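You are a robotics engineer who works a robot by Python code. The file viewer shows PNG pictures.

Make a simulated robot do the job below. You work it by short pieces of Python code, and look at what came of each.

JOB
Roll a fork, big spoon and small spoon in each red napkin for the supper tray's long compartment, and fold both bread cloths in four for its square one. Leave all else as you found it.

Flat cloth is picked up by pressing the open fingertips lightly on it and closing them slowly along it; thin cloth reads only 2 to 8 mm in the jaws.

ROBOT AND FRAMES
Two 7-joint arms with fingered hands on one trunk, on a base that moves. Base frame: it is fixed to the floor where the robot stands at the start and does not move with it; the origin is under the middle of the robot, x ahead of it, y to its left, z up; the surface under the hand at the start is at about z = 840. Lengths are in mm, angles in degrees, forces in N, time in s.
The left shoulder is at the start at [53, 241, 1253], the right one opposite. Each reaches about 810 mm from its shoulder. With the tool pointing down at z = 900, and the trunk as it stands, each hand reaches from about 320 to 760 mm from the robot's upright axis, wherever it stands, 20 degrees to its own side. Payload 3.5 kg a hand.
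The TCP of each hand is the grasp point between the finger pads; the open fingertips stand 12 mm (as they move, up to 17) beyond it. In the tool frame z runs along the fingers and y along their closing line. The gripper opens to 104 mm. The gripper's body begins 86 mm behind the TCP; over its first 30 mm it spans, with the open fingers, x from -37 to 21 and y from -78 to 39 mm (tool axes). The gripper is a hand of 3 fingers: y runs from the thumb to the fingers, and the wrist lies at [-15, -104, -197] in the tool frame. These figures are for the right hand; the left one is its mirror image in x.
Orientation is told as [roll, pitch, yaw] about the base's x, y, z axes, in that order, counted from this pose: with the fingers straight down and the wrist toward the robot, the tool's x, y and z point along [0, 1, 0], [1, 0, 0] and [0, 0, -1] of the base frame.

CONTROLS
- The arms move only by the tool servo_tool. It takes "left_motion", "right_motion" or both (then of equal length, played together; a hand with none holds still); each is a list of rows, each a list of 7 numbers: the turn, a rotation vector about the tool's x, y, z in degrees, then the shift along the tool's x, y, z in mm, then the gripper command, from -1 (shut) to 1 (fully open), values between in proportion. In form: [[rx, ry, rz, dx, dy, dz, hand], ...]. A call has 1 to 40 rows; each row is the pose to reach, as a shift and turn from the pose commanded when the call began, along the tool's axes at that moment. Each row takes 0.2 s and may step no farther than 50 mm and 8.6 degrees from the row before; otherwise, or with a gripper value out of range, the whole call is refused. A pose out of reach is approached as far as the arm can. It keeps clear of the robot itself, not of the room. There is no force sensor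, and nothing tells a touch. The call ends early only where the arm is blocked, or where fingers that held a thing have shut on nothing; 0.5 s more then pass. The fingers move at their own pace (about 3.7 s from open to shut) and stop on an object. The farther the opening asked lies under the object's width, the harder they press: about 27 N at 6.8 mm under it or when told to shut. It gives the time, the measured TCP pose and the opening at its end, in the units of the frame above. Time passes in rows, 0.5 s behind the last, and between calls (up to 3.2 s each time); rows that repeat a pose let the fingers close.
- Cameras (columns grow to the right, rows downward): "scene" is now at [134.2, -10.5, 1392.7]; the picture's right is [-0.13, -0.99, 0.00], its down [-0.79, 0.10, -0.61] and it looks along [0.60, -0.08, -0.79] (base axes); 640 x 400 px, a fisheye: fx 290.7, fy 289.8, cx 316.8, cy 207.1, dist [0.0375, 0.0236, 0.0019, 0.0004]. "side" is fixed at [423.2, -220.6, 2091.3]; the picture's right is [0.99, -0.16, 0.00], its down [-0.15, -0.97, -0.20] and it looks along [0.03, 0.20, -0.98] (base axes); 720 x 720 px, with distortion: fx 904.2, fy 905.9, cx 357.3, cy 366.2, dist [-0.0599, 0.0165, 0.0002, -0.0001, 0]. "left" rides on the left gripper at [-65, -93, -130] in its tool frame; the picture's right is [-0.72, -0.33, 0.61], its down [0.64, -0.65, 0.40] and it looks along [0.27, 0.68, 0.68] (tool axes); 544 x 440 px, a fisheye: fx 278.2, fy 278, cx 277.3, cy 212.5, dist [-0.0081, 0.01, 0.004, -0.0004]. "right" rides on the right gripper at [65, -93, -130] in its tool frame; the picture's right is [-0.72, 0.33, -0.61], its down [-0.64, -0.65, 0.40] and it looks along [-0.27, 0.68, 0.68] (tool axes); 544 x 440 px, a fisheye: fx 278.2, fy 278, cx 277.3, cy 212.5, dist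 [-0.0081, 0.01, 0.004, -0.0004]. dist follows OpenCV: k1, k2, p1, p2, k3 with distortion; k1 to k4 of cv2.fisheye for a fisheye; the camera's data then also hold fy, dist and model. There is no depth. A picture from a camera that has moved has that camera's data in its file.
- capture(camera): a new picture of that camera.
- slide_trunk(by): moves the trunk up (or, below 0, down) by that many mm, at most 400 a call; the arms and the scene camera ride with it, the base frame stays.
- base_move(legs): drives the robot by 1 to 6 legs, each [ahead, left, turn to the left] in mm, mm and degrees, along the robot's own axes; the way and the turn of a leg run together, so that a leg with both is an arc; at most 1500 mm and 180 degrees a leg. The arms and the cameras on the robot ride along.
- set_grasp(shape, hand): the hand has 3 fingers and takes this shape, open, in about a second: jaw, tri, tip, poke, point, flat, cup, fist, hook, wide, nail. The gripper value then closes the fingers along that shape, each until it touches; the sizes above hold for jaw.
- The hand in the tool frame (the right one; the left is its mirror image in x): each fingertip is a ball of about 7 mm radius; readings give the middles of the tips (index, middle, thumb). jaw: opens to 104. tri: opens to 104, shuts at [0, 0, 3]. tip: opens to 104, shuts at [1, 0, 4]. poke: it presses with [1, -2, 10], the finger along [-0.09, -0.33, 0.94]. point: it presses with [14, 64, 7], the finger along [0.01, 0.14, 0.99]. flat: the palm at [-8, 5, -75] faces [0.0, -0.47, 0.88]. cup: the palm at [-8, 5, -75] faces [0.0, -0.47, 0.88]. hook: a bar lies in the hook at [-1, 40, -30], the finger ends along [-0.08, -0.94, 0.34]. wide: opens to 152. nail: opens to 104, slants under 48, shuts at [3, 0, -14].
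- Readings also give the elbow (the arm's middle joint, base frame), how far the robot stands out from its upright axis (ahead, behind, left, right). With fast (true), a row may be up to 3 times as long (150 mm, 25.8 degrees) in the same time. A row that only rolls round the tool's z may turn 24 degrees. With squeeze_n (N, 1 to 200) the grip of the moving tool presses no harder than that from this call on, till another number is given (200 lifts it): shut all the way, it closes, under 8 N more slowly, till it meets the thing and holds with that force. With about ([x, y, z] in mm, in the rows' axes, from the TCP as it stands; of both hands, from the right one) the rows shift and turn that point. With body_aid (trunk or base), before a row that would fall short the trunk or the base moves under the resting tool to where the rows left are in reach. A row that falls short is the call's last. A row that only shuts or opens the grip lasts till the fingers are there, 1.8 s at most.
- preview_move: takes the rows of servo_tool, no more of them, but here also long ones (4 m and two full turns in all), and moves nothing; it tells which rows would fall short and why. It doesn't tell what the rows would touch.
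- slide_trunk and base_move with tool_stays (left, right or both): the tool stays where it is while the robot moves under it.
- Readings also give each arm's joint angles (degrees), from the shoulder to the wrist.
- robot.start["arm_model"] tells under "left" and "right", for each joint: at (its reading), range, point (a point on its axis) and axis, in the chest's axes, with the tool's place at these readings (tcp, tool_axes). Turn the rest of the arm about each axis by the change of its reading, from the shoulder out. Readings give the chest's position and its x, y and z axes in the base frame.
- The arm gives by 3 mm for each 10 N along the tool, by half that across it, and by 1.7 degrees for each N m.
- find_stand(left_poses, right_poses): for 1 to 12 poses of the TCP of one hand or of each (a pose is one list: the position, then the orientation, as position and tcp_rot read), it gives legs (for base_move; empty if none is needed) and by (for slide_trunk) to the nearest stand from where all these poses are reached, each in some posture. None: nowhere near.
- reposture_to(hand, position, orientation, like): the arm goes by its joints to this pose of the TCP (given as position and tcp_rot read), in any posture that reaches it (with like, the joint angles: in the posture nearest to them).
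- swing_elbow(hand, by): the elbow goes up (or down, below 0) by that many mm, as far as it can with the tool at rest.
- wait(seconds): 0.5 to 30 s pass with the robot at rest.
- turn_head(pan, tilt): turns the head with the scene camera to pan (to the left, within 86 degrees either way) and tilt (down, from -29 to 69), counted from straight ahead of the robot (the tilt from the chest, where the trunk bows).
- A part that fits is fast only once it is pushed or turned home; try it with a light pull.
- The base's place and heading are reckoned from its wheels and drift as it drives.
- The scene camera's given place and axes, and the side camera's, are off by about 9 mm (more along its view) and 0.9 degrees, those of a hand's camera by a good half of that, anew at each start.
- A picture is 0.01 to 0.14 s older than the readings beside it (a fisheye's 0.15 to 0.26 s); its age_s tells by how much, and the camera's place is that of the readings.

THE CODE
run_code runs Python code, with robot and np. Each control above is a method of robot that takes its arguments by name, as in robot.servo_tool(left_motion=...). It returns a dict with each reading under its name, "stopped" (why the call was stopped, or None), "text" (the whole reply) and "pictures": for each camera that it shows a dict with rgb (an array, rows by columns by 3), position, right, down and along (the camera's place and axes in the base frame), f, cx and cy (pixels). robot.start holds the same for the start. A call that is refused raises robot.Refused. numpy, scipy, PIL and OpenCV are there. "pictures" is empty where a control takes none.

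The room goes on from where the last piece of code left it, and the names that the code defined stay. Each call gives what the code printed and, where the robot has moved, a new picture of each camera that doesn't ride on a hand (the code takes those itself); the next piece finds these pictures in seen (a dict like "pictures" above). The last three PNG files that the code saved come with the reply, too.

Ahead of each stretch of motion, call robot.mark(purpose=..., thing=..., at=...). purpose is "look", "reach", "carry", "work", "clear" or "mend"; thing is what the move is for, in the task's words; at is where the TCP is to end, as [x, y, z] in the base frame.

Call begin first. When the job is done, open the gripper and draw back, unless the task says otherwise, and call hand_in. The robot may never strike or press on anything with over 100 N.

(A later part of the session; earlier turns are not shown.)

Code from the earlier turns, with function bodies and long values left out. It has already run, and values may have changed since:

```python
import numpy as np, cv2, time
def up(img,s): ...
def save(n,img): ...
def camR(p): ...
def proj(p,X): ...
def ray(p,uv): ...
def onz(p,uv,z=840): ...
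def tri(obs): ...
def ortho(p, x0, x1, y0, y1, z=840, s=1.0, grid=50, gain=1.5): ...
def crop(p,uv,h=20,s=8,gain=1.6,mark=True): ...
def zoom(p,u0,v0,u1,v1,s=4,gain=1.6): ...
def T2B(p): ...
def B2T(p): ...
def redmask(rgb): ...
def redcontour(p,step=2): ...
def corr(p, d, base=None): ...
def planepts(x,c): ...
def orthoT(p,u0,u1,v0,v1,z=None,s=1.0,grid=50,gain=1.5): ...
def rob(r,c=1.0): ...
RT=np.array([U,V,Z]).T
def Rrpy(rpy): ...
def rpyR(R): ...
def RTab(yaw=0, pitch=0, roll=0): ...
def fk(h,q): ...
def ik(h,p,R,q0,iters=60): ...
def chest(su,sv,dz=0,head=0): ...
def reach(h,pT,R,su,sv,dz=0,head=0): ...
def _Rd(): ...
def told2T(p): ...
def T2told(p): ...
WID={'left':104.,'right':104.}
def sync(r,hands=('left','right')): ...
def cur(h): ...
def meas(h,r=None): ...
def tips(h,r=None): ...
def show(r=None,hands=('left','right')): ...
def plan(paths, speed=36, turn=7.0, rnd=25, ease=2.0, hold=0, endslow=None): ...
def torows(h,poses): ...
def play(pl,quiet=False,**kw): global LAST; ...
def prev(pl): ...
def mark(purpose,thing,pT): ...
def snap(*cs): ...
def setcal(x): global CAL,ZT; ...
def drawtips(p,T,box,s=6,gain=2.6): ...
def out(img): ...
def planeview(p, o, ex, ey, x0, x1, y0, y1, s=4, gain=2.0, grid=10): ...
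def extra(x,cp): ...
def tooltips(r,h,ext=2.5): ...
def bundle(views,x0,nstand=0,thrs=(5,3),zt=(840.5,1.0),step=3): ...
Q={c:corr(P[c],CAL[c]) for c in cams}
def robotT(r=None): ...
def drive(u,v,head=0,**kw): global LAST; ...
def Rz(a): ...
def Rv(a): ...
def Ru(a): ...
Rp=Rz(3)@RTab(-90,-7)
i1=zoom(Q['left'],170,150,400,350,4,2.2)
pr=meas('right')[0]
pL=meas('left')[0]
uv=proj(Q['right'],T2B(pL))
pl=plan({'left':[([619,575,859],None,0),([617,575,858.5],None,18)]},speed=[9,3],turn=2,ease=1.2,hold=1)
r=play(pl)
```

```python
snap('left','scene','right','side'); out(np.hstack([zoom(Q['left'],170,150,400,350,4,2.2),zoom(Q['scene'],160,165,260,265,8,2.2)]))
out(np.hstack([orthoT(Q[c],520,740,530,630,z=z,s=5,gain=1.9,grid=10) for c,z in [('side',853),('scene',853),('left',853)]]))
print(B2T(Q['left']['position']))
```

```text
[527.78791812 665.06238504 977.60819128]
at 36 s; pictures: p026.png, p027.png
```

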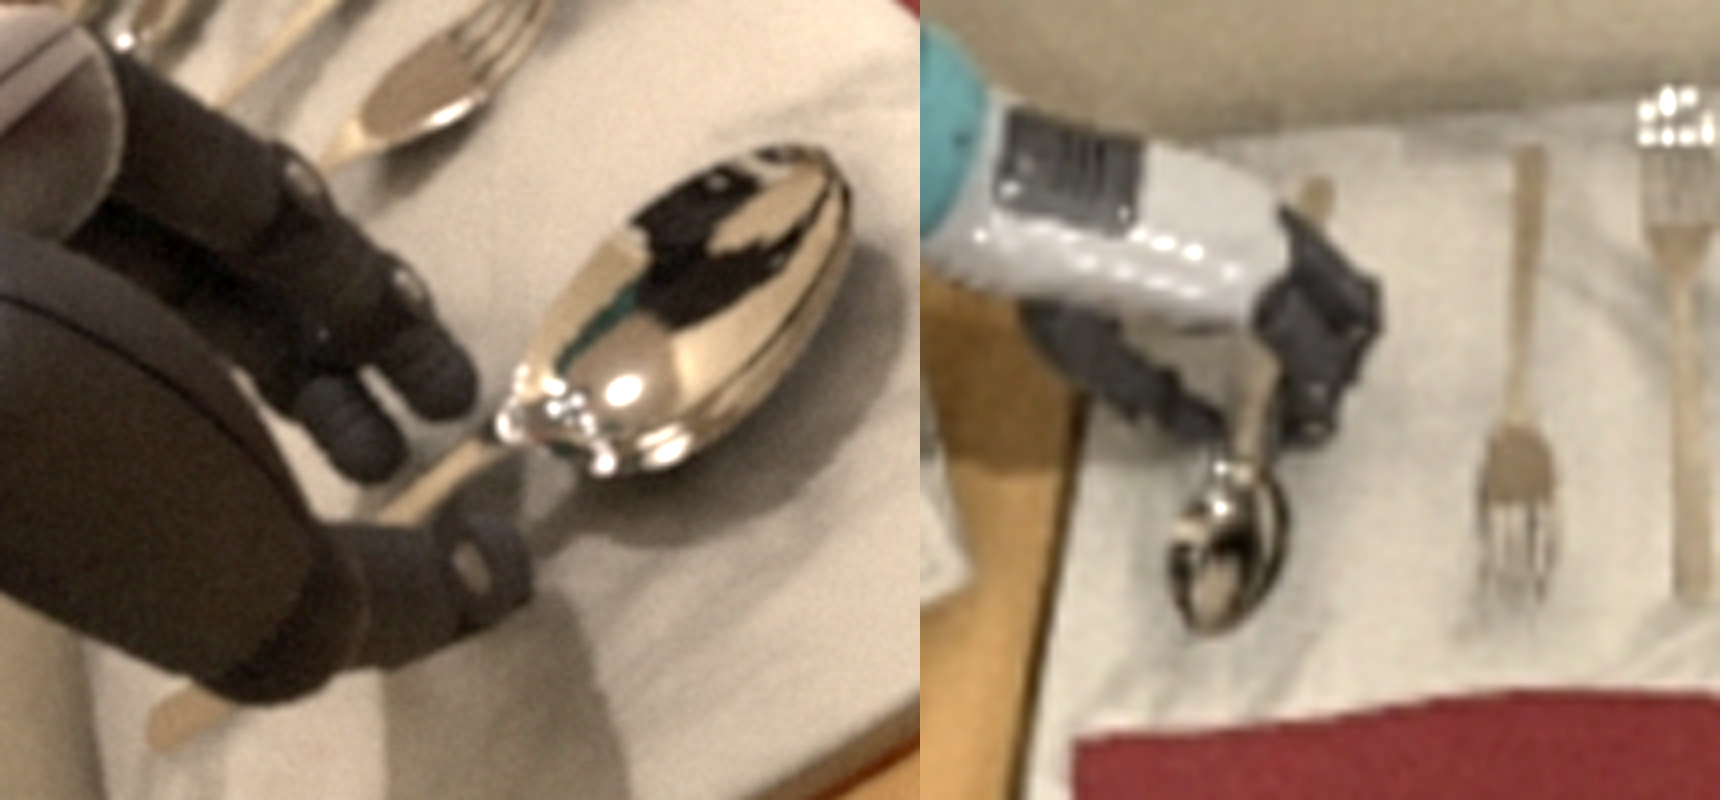

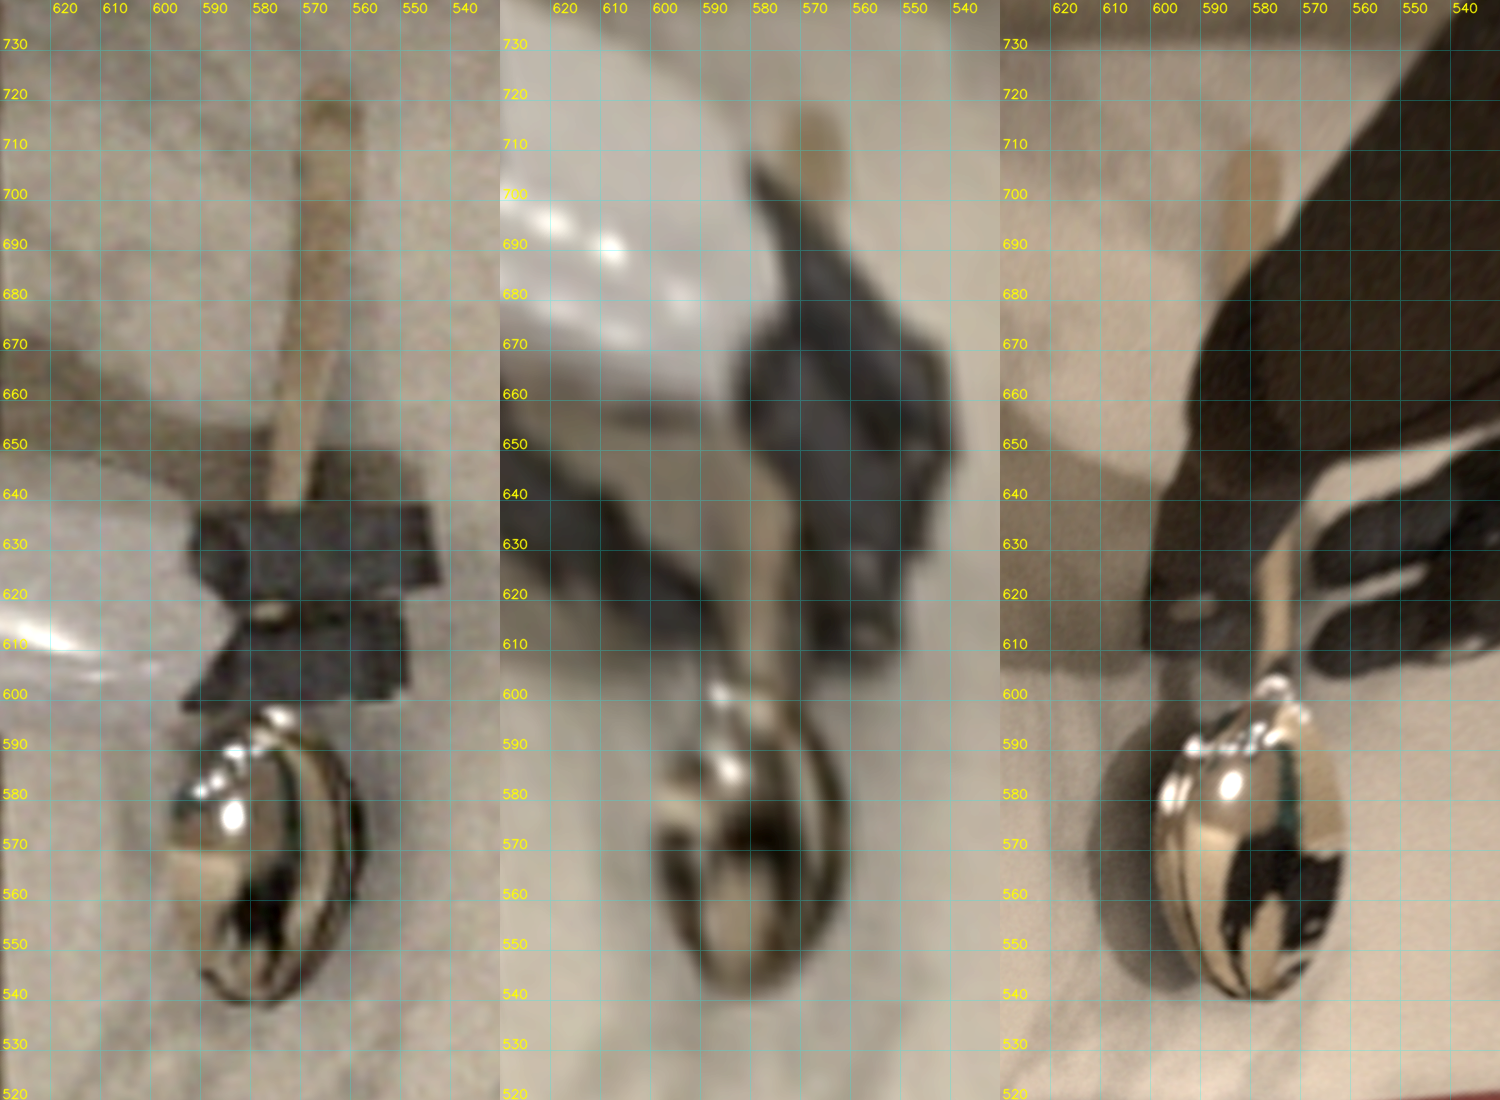

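```python
Rp=Rz(-2)@RTab(-90,-7)
mark('mend','big spoon',[606,575,858])
pl=plan({'left':[([606,575,858],Rp,18),(None,None,0)]},speed=5,turn=4,ease=0.8,hold=2)
r=play(pl,squeeze_n=6); print(tips('left').round(1))
snap('left'); i1=zoom(Q['left'],170,150,400,350,4,2.2)
mark('carry','big spoon',[601,574,880])
r=play(plan({'left':[([605,575,870],None,0),([601,574,880],None,0)]},speed=[6,8],ease=1.5))
snap('left'); out(np.hstack([i1,zoom(Q['left'],170,150,400,350,4,2.2)]))
```

```text
left T [606.2 575.7 858.2] err [0.2 0.7 0.2] rot err 0.2 w 9.6 tips [[-5.7, 9.5, 3.3], [11.7, 10.1, 1.6], [0.1, -8.2, 1.8]] q [48, 20, -24, 57, 67, -85, -88] elbow [ 321.  700. 1062.]
t 39.1
[[600.6 566.4 854.3]
 [617.7 565.1 858.1]
 [606.9 583.9 856.4]]
STOPPED: stopped in row 5 (left hand): the held thing left the tool; the commanded pose is now the measured one
left T [601.2 574.9 879.7] err [ 0.2  0.9 -0.3] rot err 0.2 w 0.0 tips [[-5.1, 5.4, 5.0], [11.3, 3.0, 3.9], [-0.1, -6.7, 2.7]] q [48, 22, -23, 63, 68, -87, -84] elbow [ 318.  707. 1061.]
t 40.7
t: 40.7
left_position: [726.2, 406.7, 879.7]
left_tcp_rot: [7.1, -0.2, -106.7]
left_width: 0.0
left_shape: jaw
left_fingertips: [[-5.1, 5.4, 5.0], [11.3, 3.0, 3.9], [-0.1, -6.7, 2.7]]
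left_joint angles: [47.7, 21.9, -23.4, 63.0, 67.9, -87.1, -84.1]
left_elbow: [485.0, 606.0, 1061.0]
right_position: [552.8, 58.5, 914.6]
right_tcp_rot: [0.0, -0.1, -27.5]
right_width: 6.5
right_shape: jaw
right_fingertips: [[6.1, 8.3, 4.1], [-10.3, 8.6, 2.9], [0.8, -6.7, 1.5]]
right_joint angles: [49.9, 40.0, -65.9, 119.3, 20.1, -92.8, 79.1]
right_elbow: [276.0, -121.0, 1085.0]
left joints allow a turn about the
at 41 s; pictures: scene, side, p028.png
```

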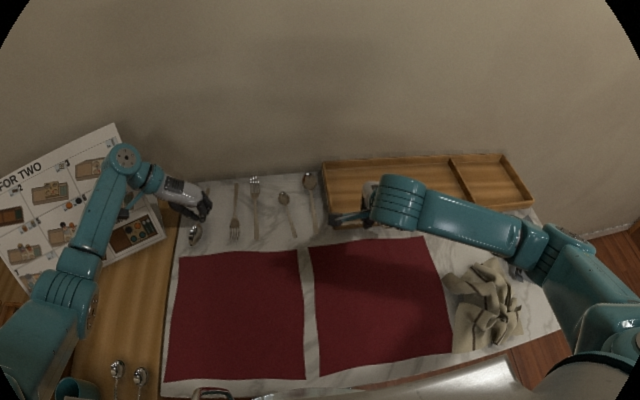

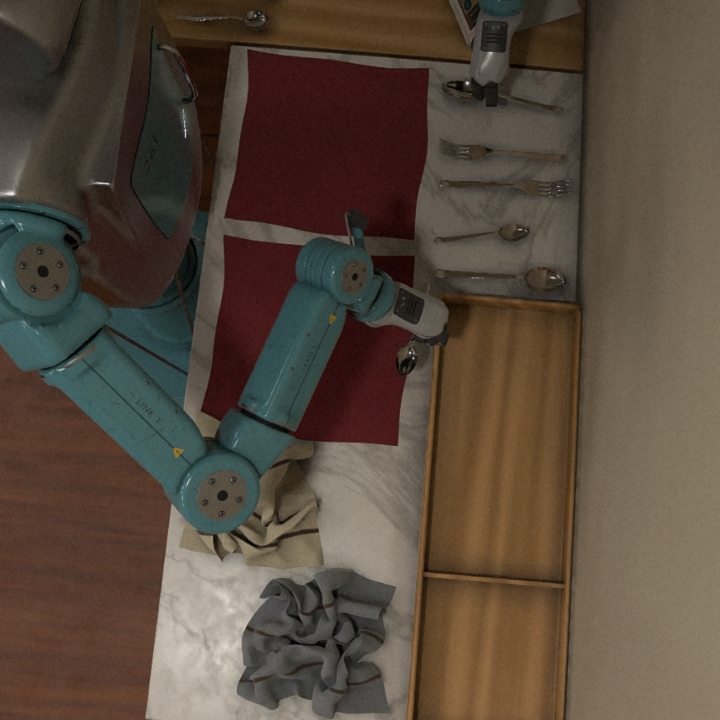

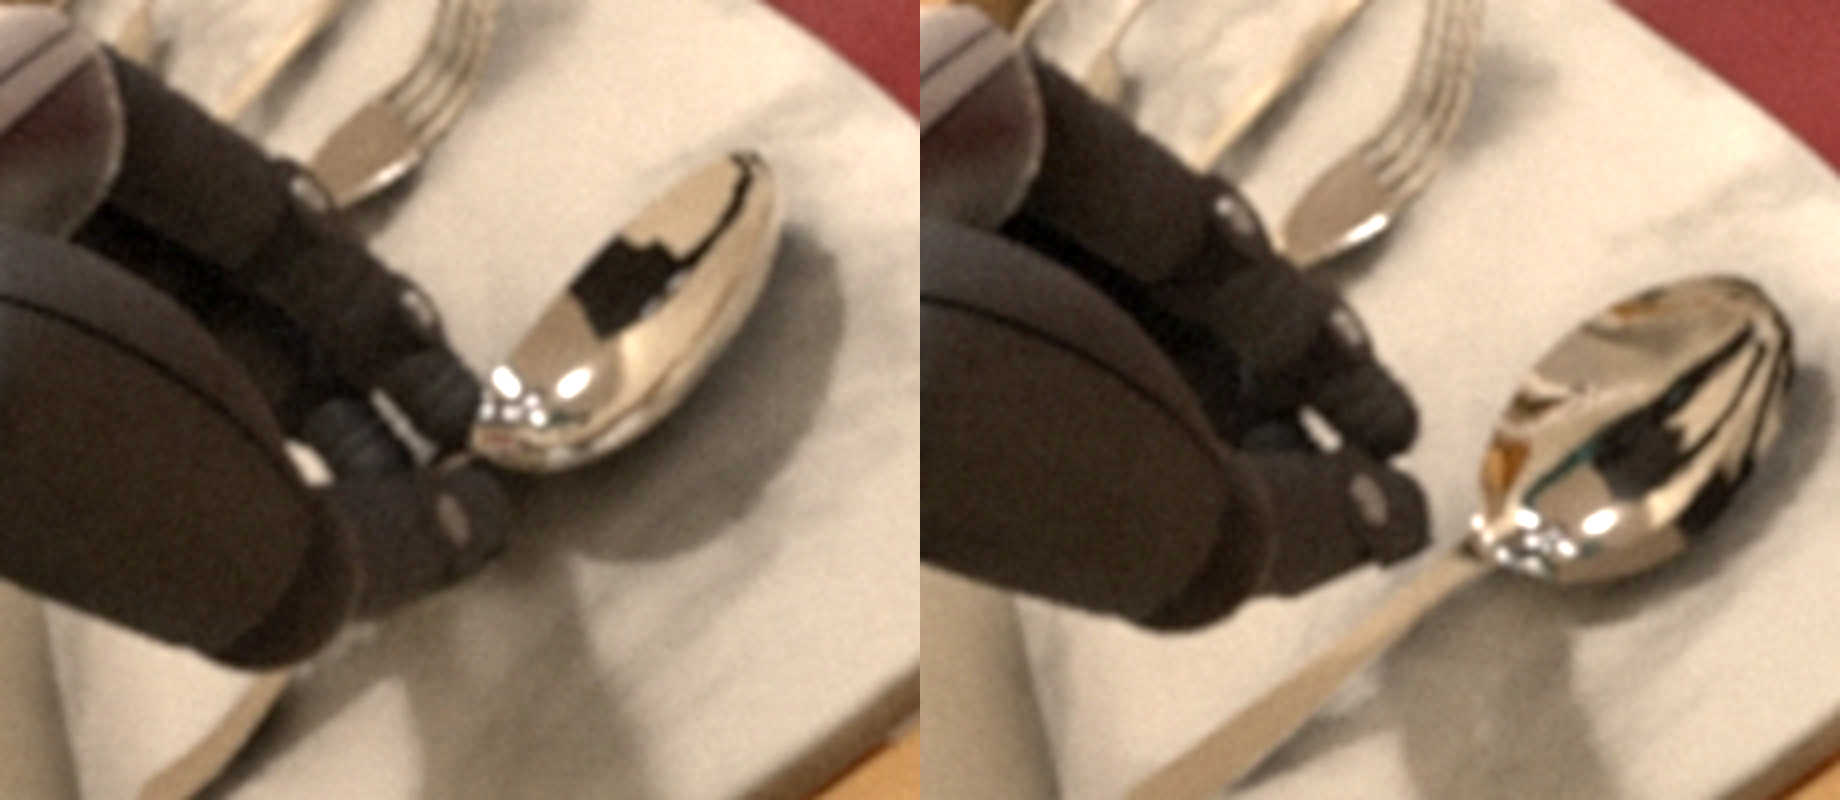

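```python
WID['left']=0
snap('right','side','scene','left')
# small spoon in the right hand: handle end and bowl tip
out(np.hstack([zoom(Q['right'],140,160,360,350,4,2.6),zoom(Q['side'],370,280,465,375,8,2.2)]))
for u in (393,428):
  for pit in (0,10):
    pl=plan({'right':[([u+20,400,905],RTab(-8,pit),0),([u,524,875],None,0),([u,524,856],None,0)]}); print(u,pit); prev(pl)
```

```text
393 0
13 rows: every row is in reach
right fingertips at the last pose, as now bent (base frame): [[523.0, 413.0, 852.0], [517.0, 398.0, 853.0], [506.0, 414.0, 854.0]]
393 10
13 rows: every row is in reach
right fingertips at the last pose, as now bent (base frame): [[522.0, 413.0, 850.0], [516.0, 398.0, 852.0], [506.0, 415.0, 855.0]]
428 0
13 rows: every row is in reach
right fingertips at the last pose, as now bent (base frame): [[557.0, 404.0, 852.0], [551.0, 389.0, 853.0], [540.0, 406.0, 854.0]]
428 10
13 rows: every row is in reach
right fingertips at the last pose, as now bent (base frame): [[556.0, 404.0, 851.0], [550.0, 389.0, 852.0], [540.0, 406.0, 855.0]]
at 41 s; pictures: scene, side, p029.png
```

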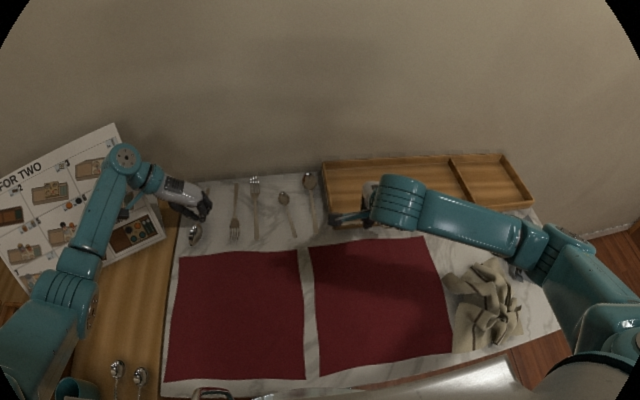

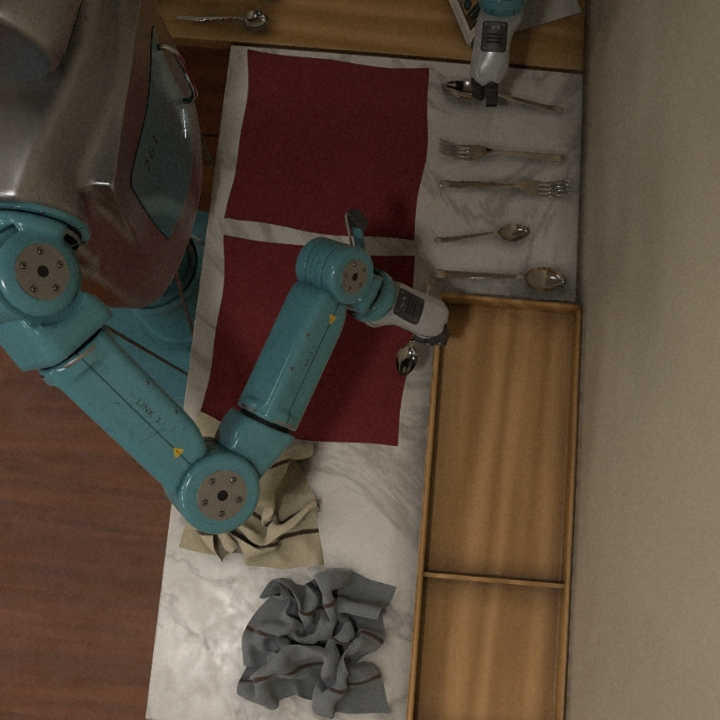

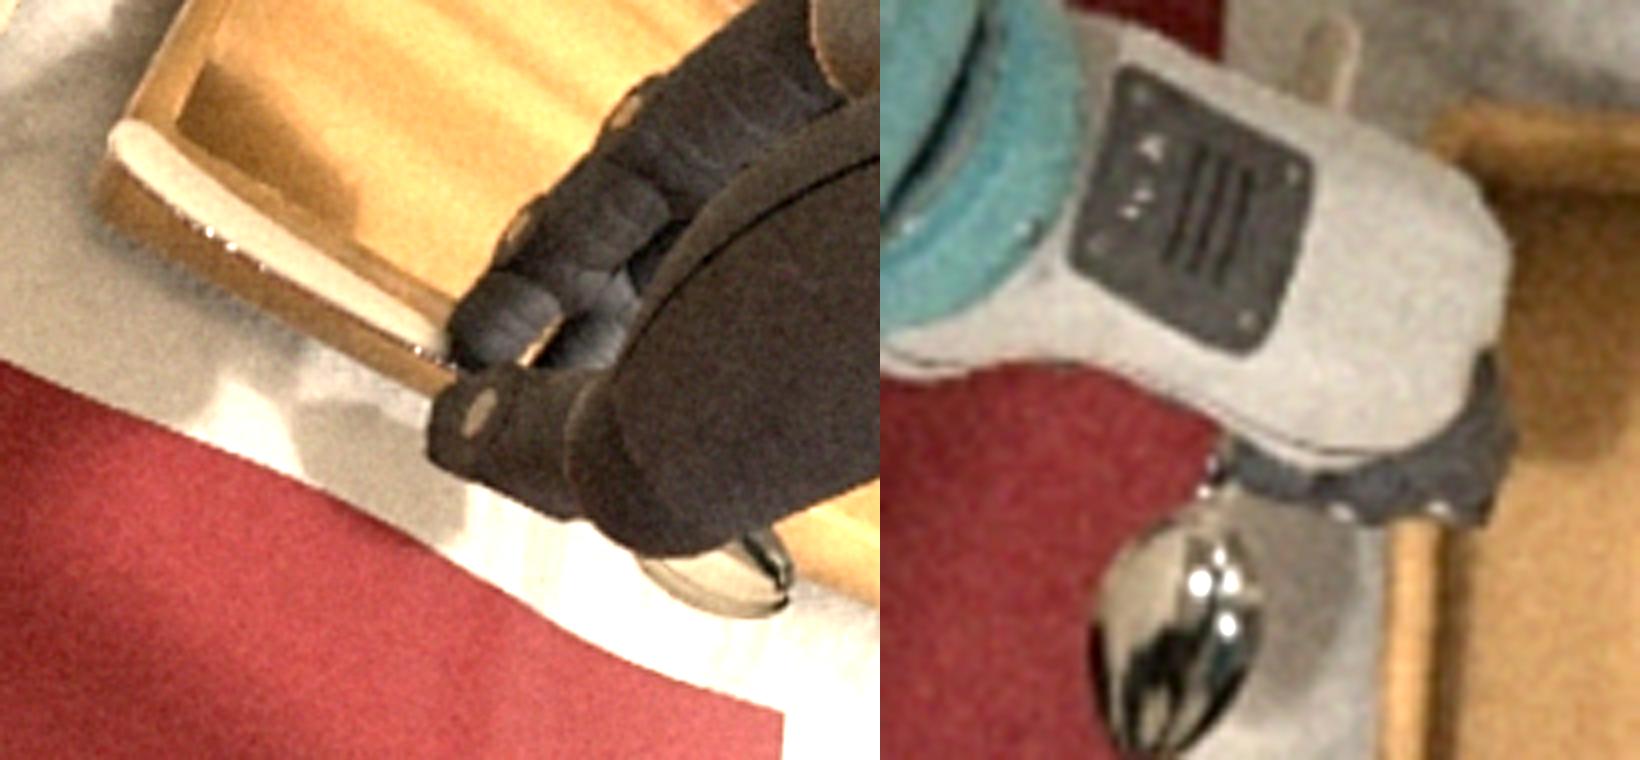

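```python
He,e1=tri([(Q['right'],(170.5,192.5)),(Q['side'],(426.9,282.5))]); Bt,e2=tri([(Q['right'],(336,309)),(Q['side'],(403,375))])
He=B2T(He);Bt=B2T(Bt);p,R=meas('right');print(He-p,e1,Bt-p,e2)
d=He-Bt; yaw=np.degrees(np.arctan2(-d[0],d[1])); slope=np.degrees(np.arcsin(d[2]/np.linalg.norm(d))); print(yaw,slope)
Rpl=Ru(-(slope+2.5)*0.7)@Rz(-yaw)@R; print(rpyR(RT.T@Rpl))
mark('carry','small spoon',[393,524,855])
pl=plan({'right':[([430,400,905],Rpl,0),([394,524,878],None,0),([393,524,855],None,0)]},speed=[30,26,8],ease=2.5)
r=play(pl)
snap('right','scene'); out(np.hstack([zoom(Q['right'],120,140,380,350,3.8,2.6)[:798],zoom(Q['scene'],190,260,310,360,8,2.2)[:798]]))
```

```text
[ 11.9751037   68.62373979 -10.93621735] [1.1, 1.1] [-12.08337209 -66.39451552  -2.30952986] [0.5, 0.5]
-10.10331568285869 -3.5992751395146536
[ 0.76857891 -0.06249634 -2.79410132]
right T [393.7 525.2 854.6] err [ 0.7  1.2 -0.4] rot err 0.1 w 5.6 tips [[6.1, 8.3, 4.1], [-12.1, 9.9, 3.8], [0.4, -6.9, 2.2]] q [47, -16, -90, 83, 4, -100, 94] elbow [ 299.  233. 1041.]
t 44.7
at 45 s; pictures: scene, side, p030.png
```

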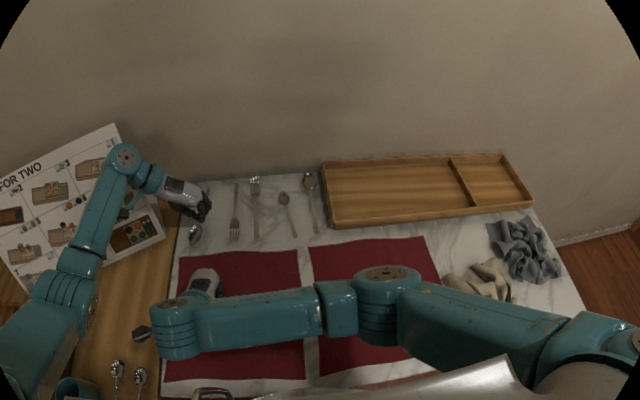

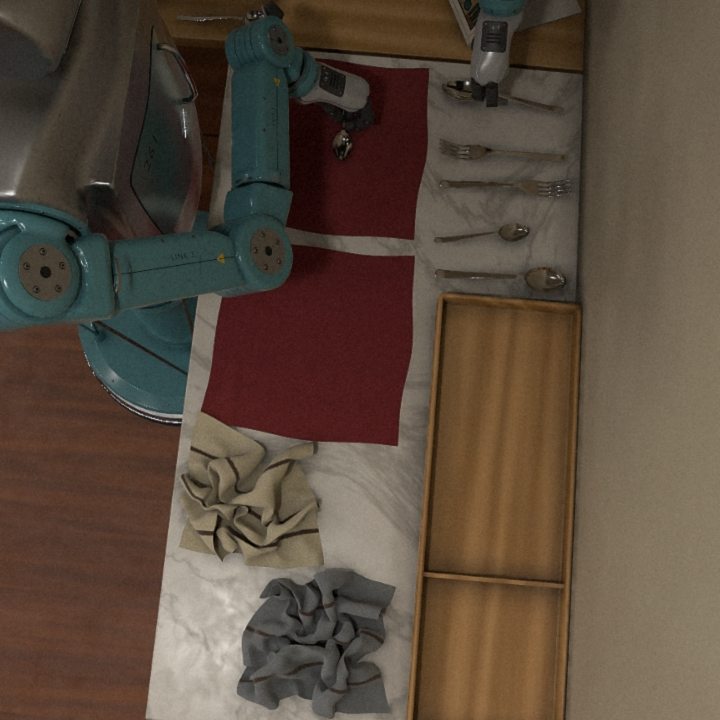

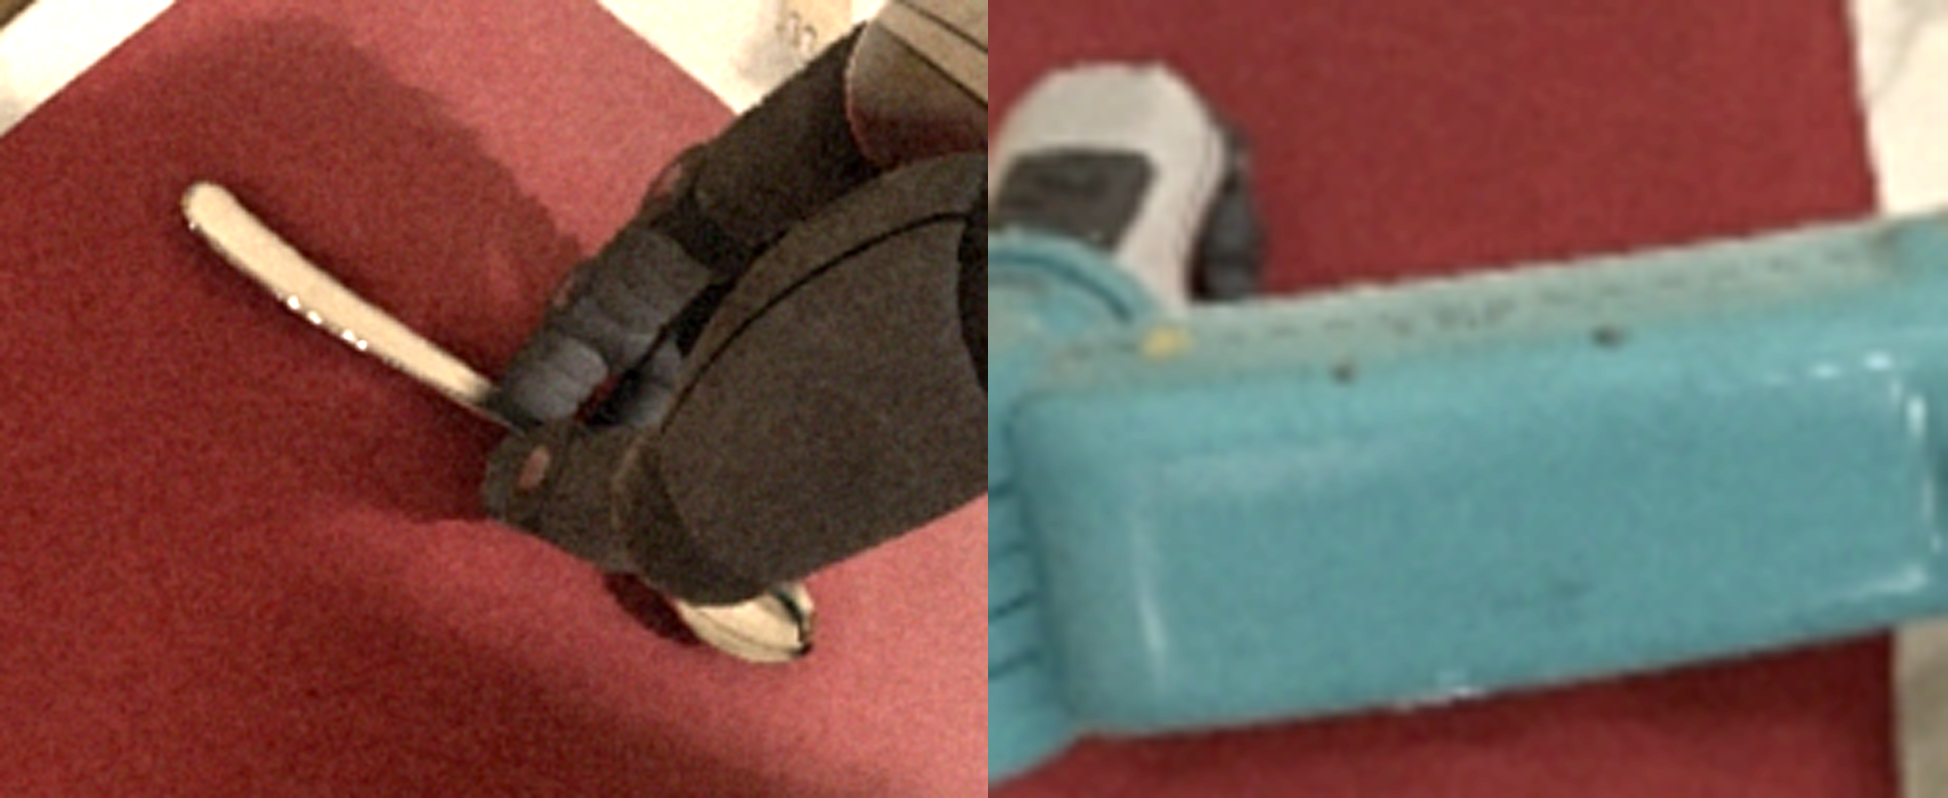

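```python
mark('clear','small spoon',[460,200,925])
pl=plan({'right':[(None,None,18),([394,522,885],None,20),([420,420,925],RTab(0),26),([460,200,925],None,30)]},speed=[5,14,36,40],ease=2)
r=play(pl)
snap('left','scene','right','side')
out(np.hstack([orthoT(Q[c],520,740,530,630,z=z,s=5,gain=1.9,grid=10) for c,z in [('side',852),('scene',852),('left',852)]]))
```

```text
right T [460.1 200.9 924.9] err [ 0.1  0.9 -0.1] rot err 0.2 w 30.1 tips [[5.6, 22.5, 4.3], [-10.9, 22.1, 3.7], [0.4, -22.4, 3.1]] q [57, 49, -79, 134, 23, -87, 82] elbow [ 291.  -86. 1122.]
t 48.5
at 48 s; pictures: scene, side, p031.png
```

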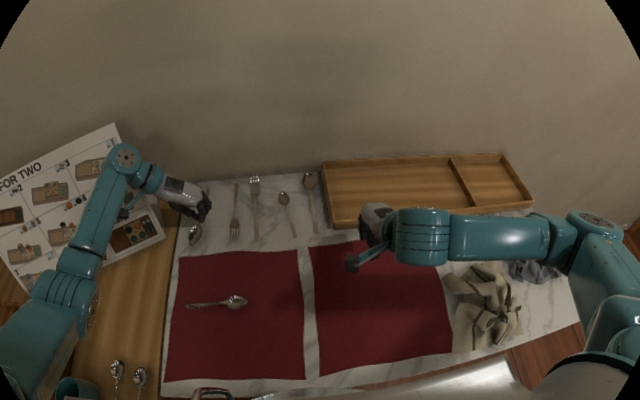

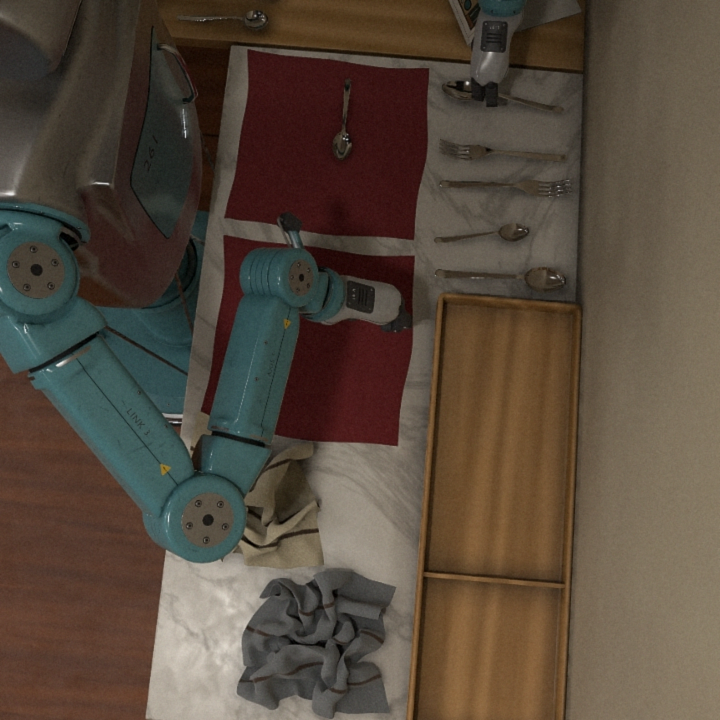

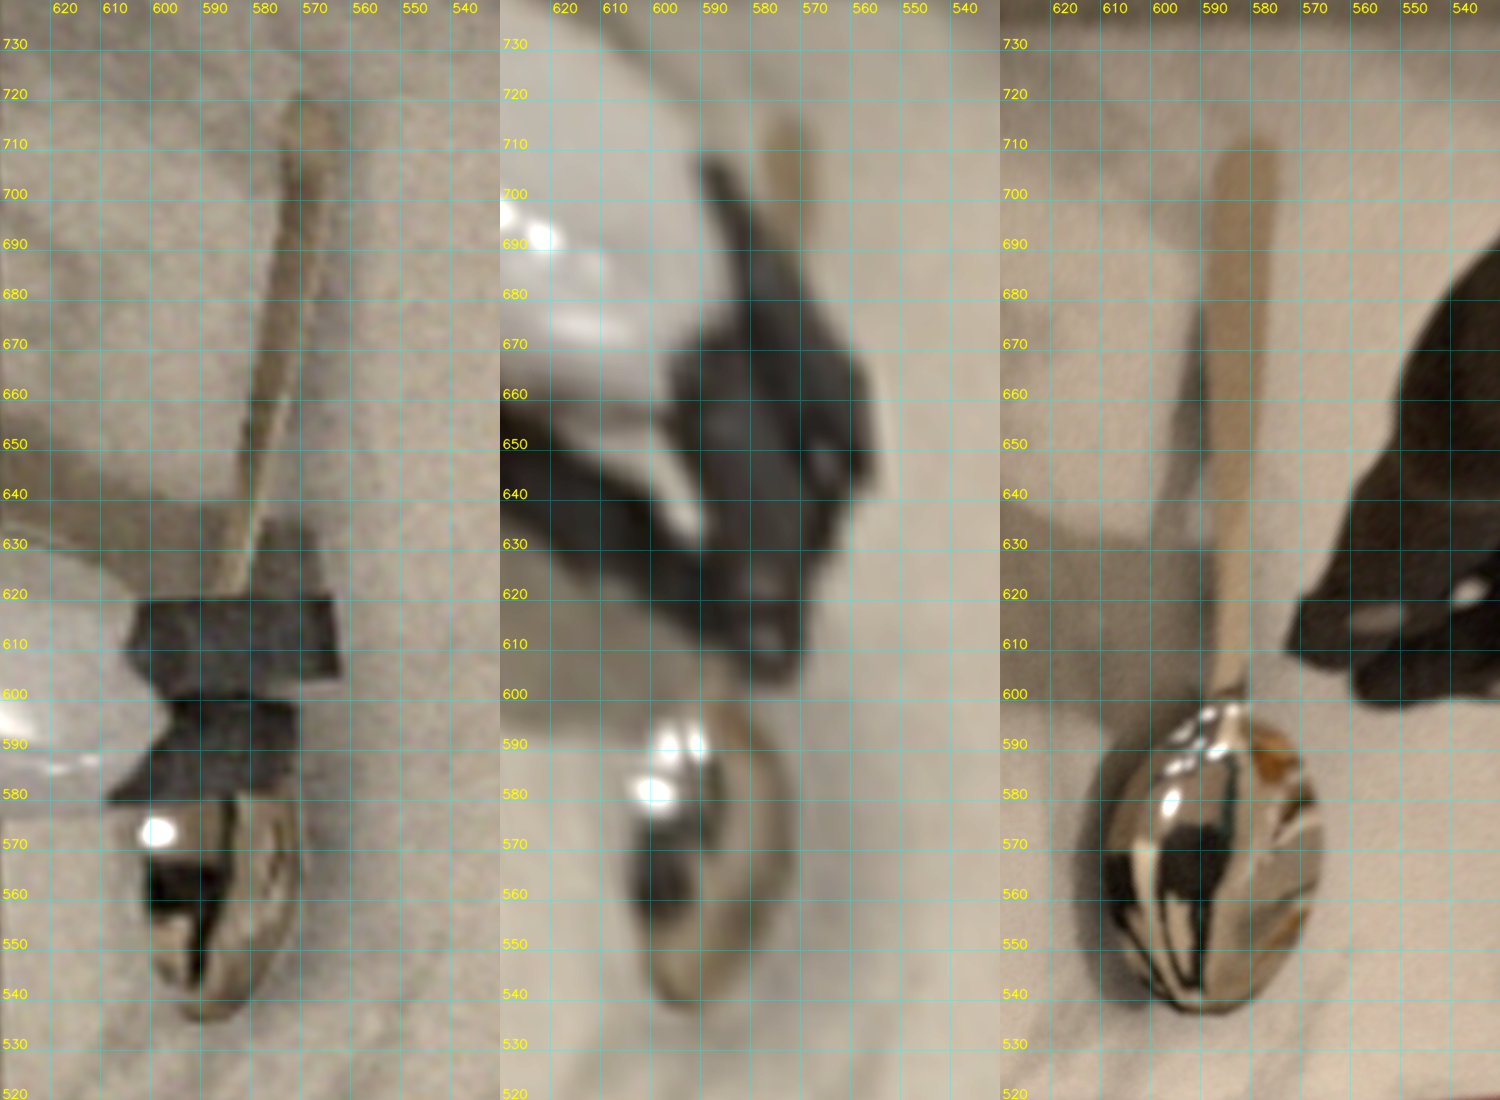

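```python
Rp=Rz(-3)@RTab(-90,-7)
mark('mend','big spoon',[604,584.3,854.5])
pl=plan({'left':[([604,584.3,872],Rp,20),([604,584.3,854.5],None,20)]},speed=[6,7],turn=4,ease=1.2)
r=play(pl)
r=play(plan({'left':[(None,None,0)]},ease=0.5,hold=2),squeeze_n=7); print(tips('left').round(1))
snap('left'); i1=zoom(Q['left'],170,150,400,350,4,2.2)
mark('carry','big spoon',[598,582,878])
r=play(plan({'left':[([603,584,867],None,0),([598,582,878],None,0)]},speed=[6,8],ease=1.5))
snap('left'); out(np.hstack([i1,zoom(Q['left'],170,150,400,350,4,2.2)]))
```

```text
left T [604.1 583.8 854.3] err [ 0.1 -0.5 -0.2] rot err 0.4 w 19.8 tips [[-5.9, 17.7, 3.6], [11.0, 16.8, 4.5], [-0.4, -18.3, 3.7]] q [48, 21, -24, 56, 68, -85, -90] elbow [ 321.  703. 1062.]
t 50.4
left T [604.3 584.  854.4] err [ 0.3 -0.3 -0.1] rot err 0.3 w 7.1 tips [[-6.5, 9.5, 3.7], [10.9, 10.7, 3.1], [-0.5, -7.4, 2.2]] q [48, 21, -24, 56, 68, -85, -91] elbow [ 321.  702. 1063.]
t 52.9
[[597.8 574.8 850. ]
 [614.9 572.6 852.7]
 [604.5 591.3 852.1]]
left T [598.5 581.8 877.9] err [ 0.5 -0.2 -0.1] rot err 0.2 w 2.8 tips [[-7.1, 6.4, 3.7], [11.1, 8.0, 2.9], [0.3, -5.0, 1.8]] q [48, 22, -23, 62, 68, -88, -86] elbow [ 317.  710. 1062.]
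t 54.6
at 55 s; pictures: scene, side, p032.png
```

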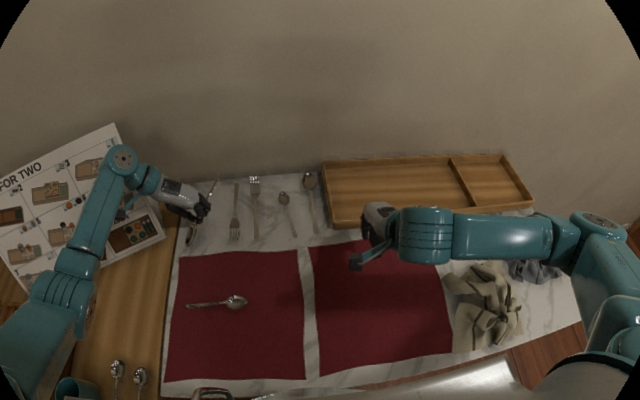

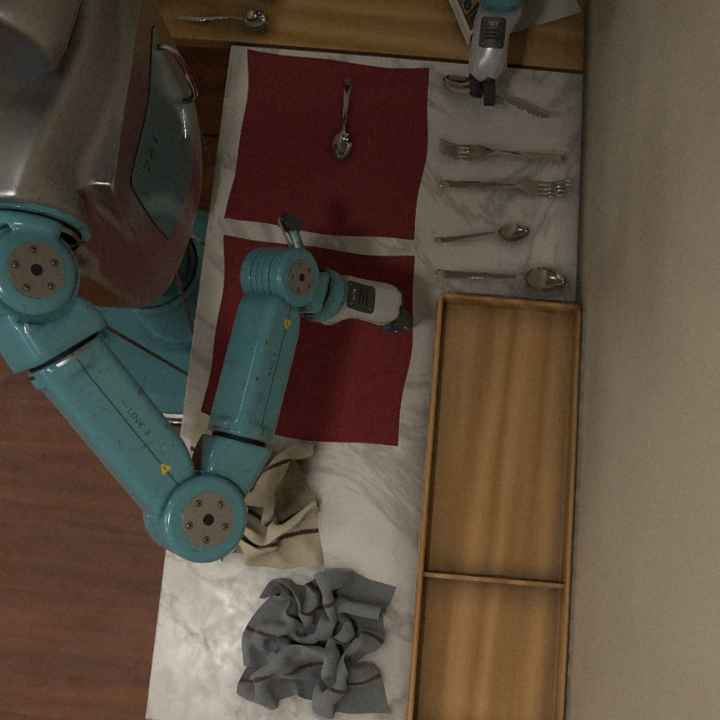

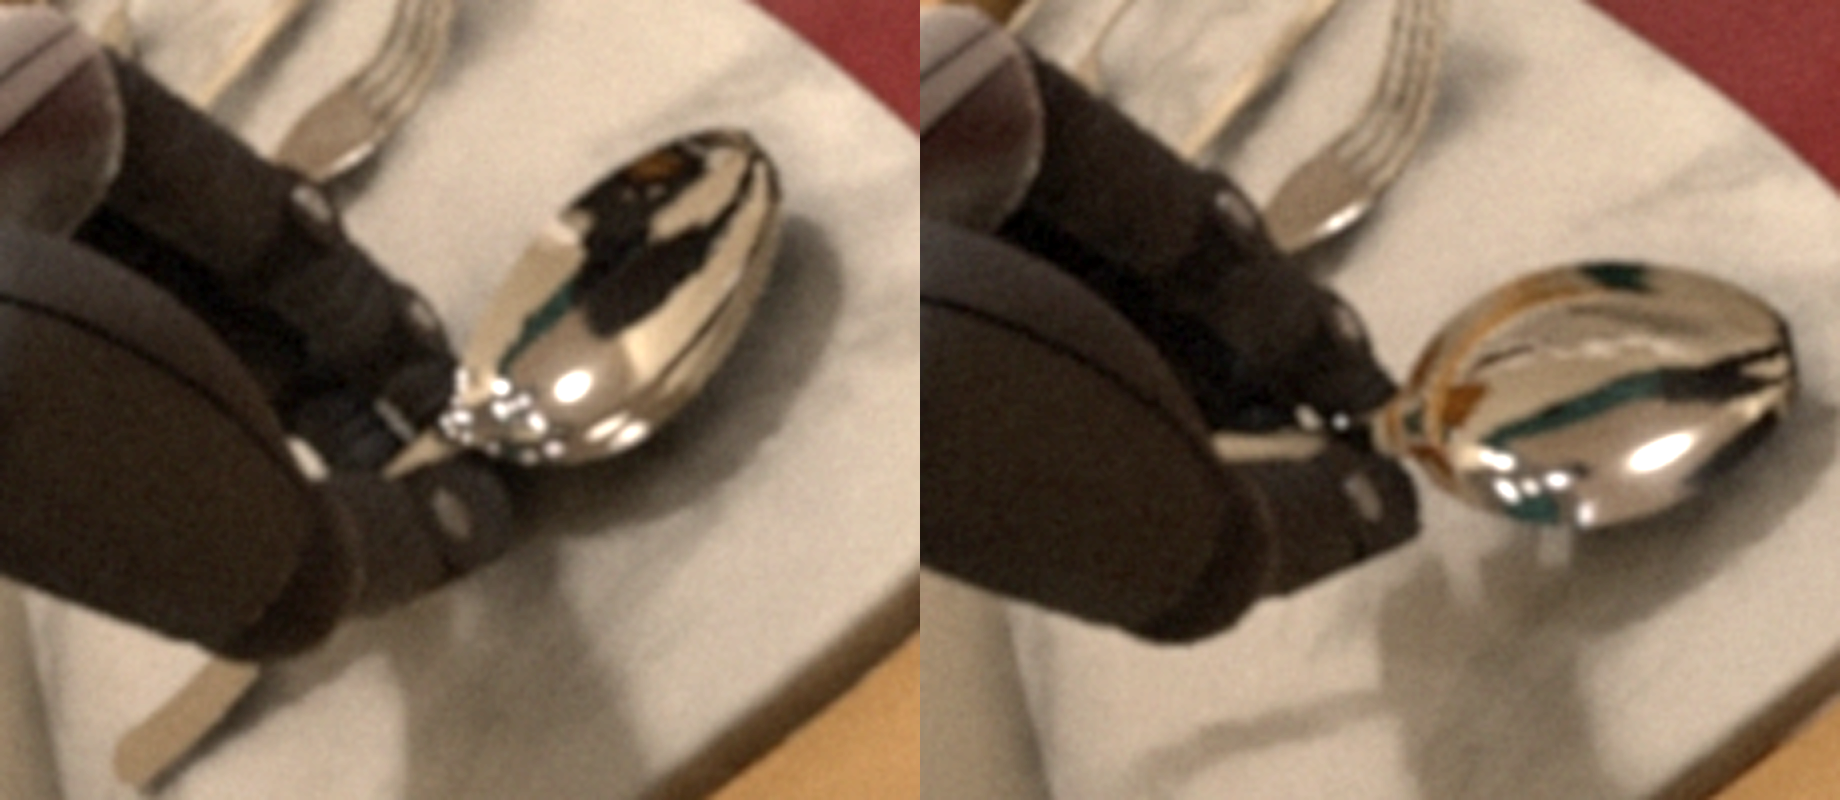

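```python
mark('carry','big spoon',[588,578,915])
r=play(plan({'left':[([588,578,915],None,0)]},speed=8,ease=1.5))
snap('left','scene','right','side'); out(np.hstack([zoom(Q['left'],170,170,420,370,4,2.2),zoom(Q['scene'],150,155,250,255,8,2.2)]))
```

```text
left T [588.2 578.  915. ] err [ 0.2 -0.  -0. ] rot err 0.2 w 0.0 tips [[-6.3, 6.0, 4.4], [10.8, 4.9, 2.6], [0.3, -5.0, 1.8]] q [47, 24, -22, 72, 70, -92, -79] elbow [ 312.  720. 1063.]
t 56.5
at 56 s; pictures: scene, side, p033.png
```

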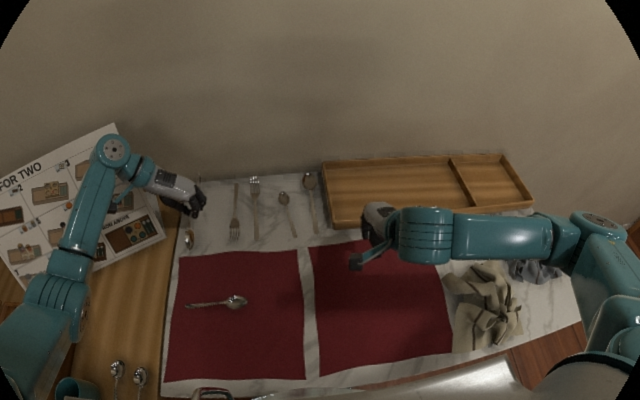

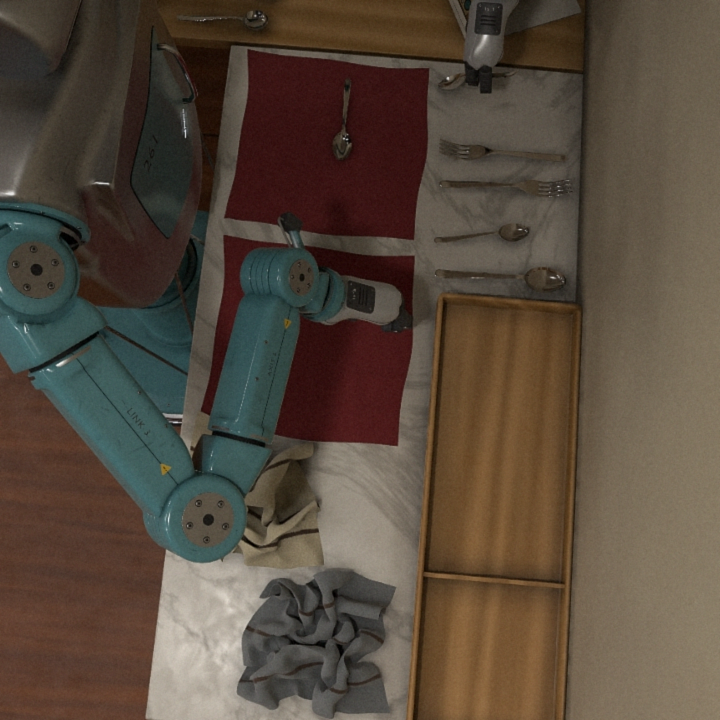

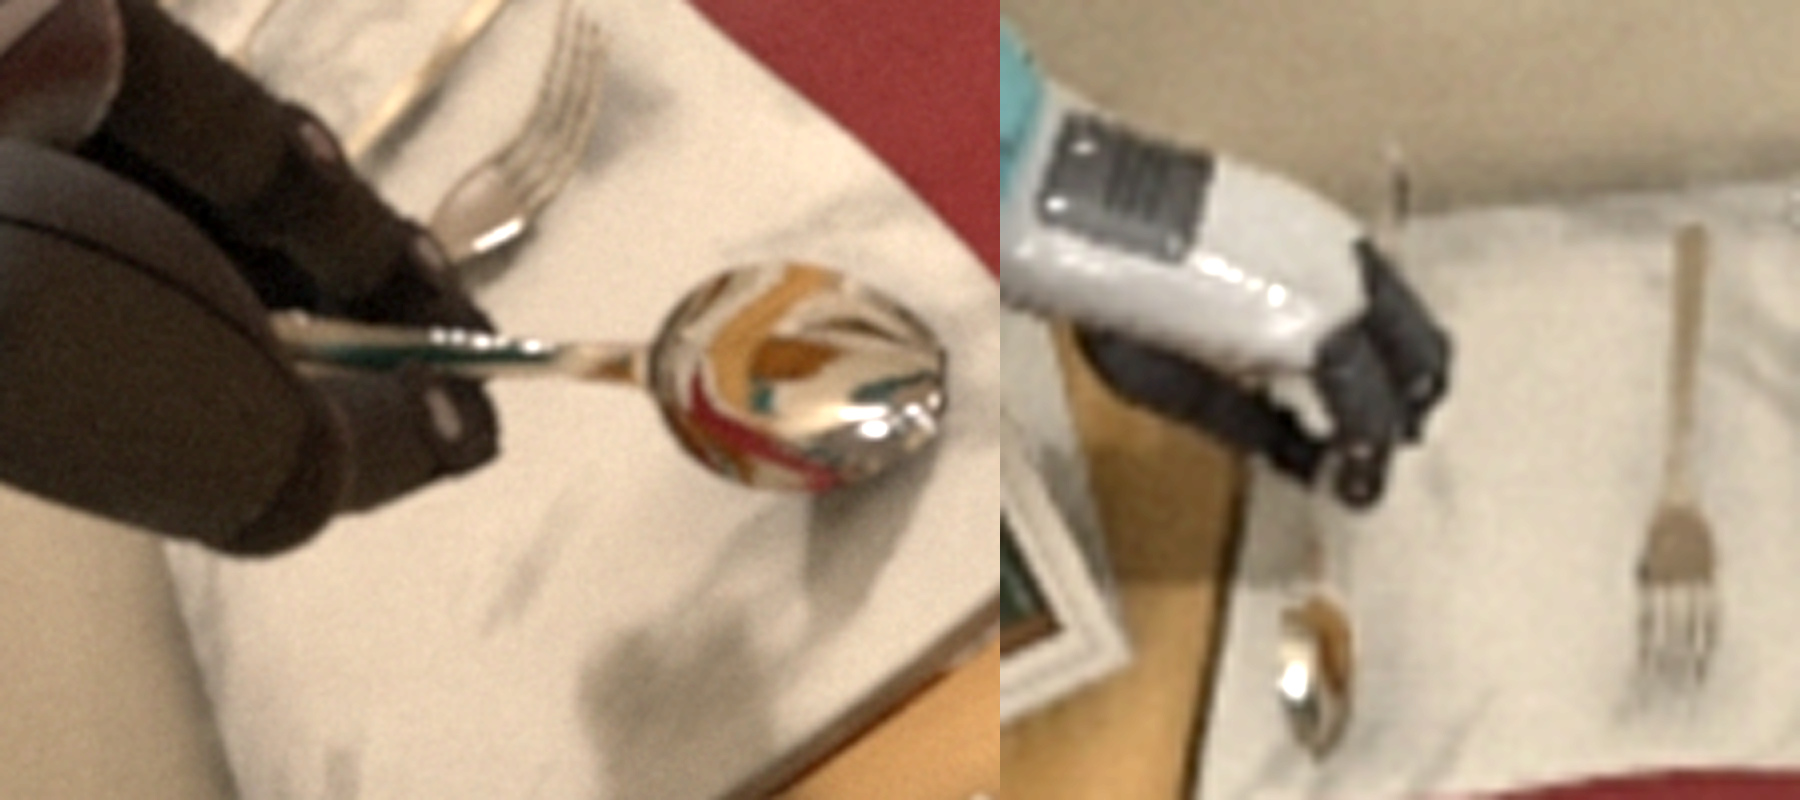

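```python
Rp=Rz(-5)@RTab(-90,-8)
mark('mend','big spoon',[615,581,857])
r=play(plan({'left':[([606,579,888],None,0),([617,581,857],Rp,0),([615,582,857],None,20),([596,584,885],None,46)]},speed=[10,9,3,8],ease=1.2))
```

```text
left T [596.3 584.  885.3] err [0.3 0.  0.3] rot err 0.4 w 45.3 tips [[-6.3, 30.3, 3.9], [11.0, 30.9, 4.1], [0.4, -30.7, 3.1]] q [47, 23, -23, 65, 69, -89, -86] elbow [ 314.  714. 1062.]
t 61.0
at 61 s; pictures: scene, side
```

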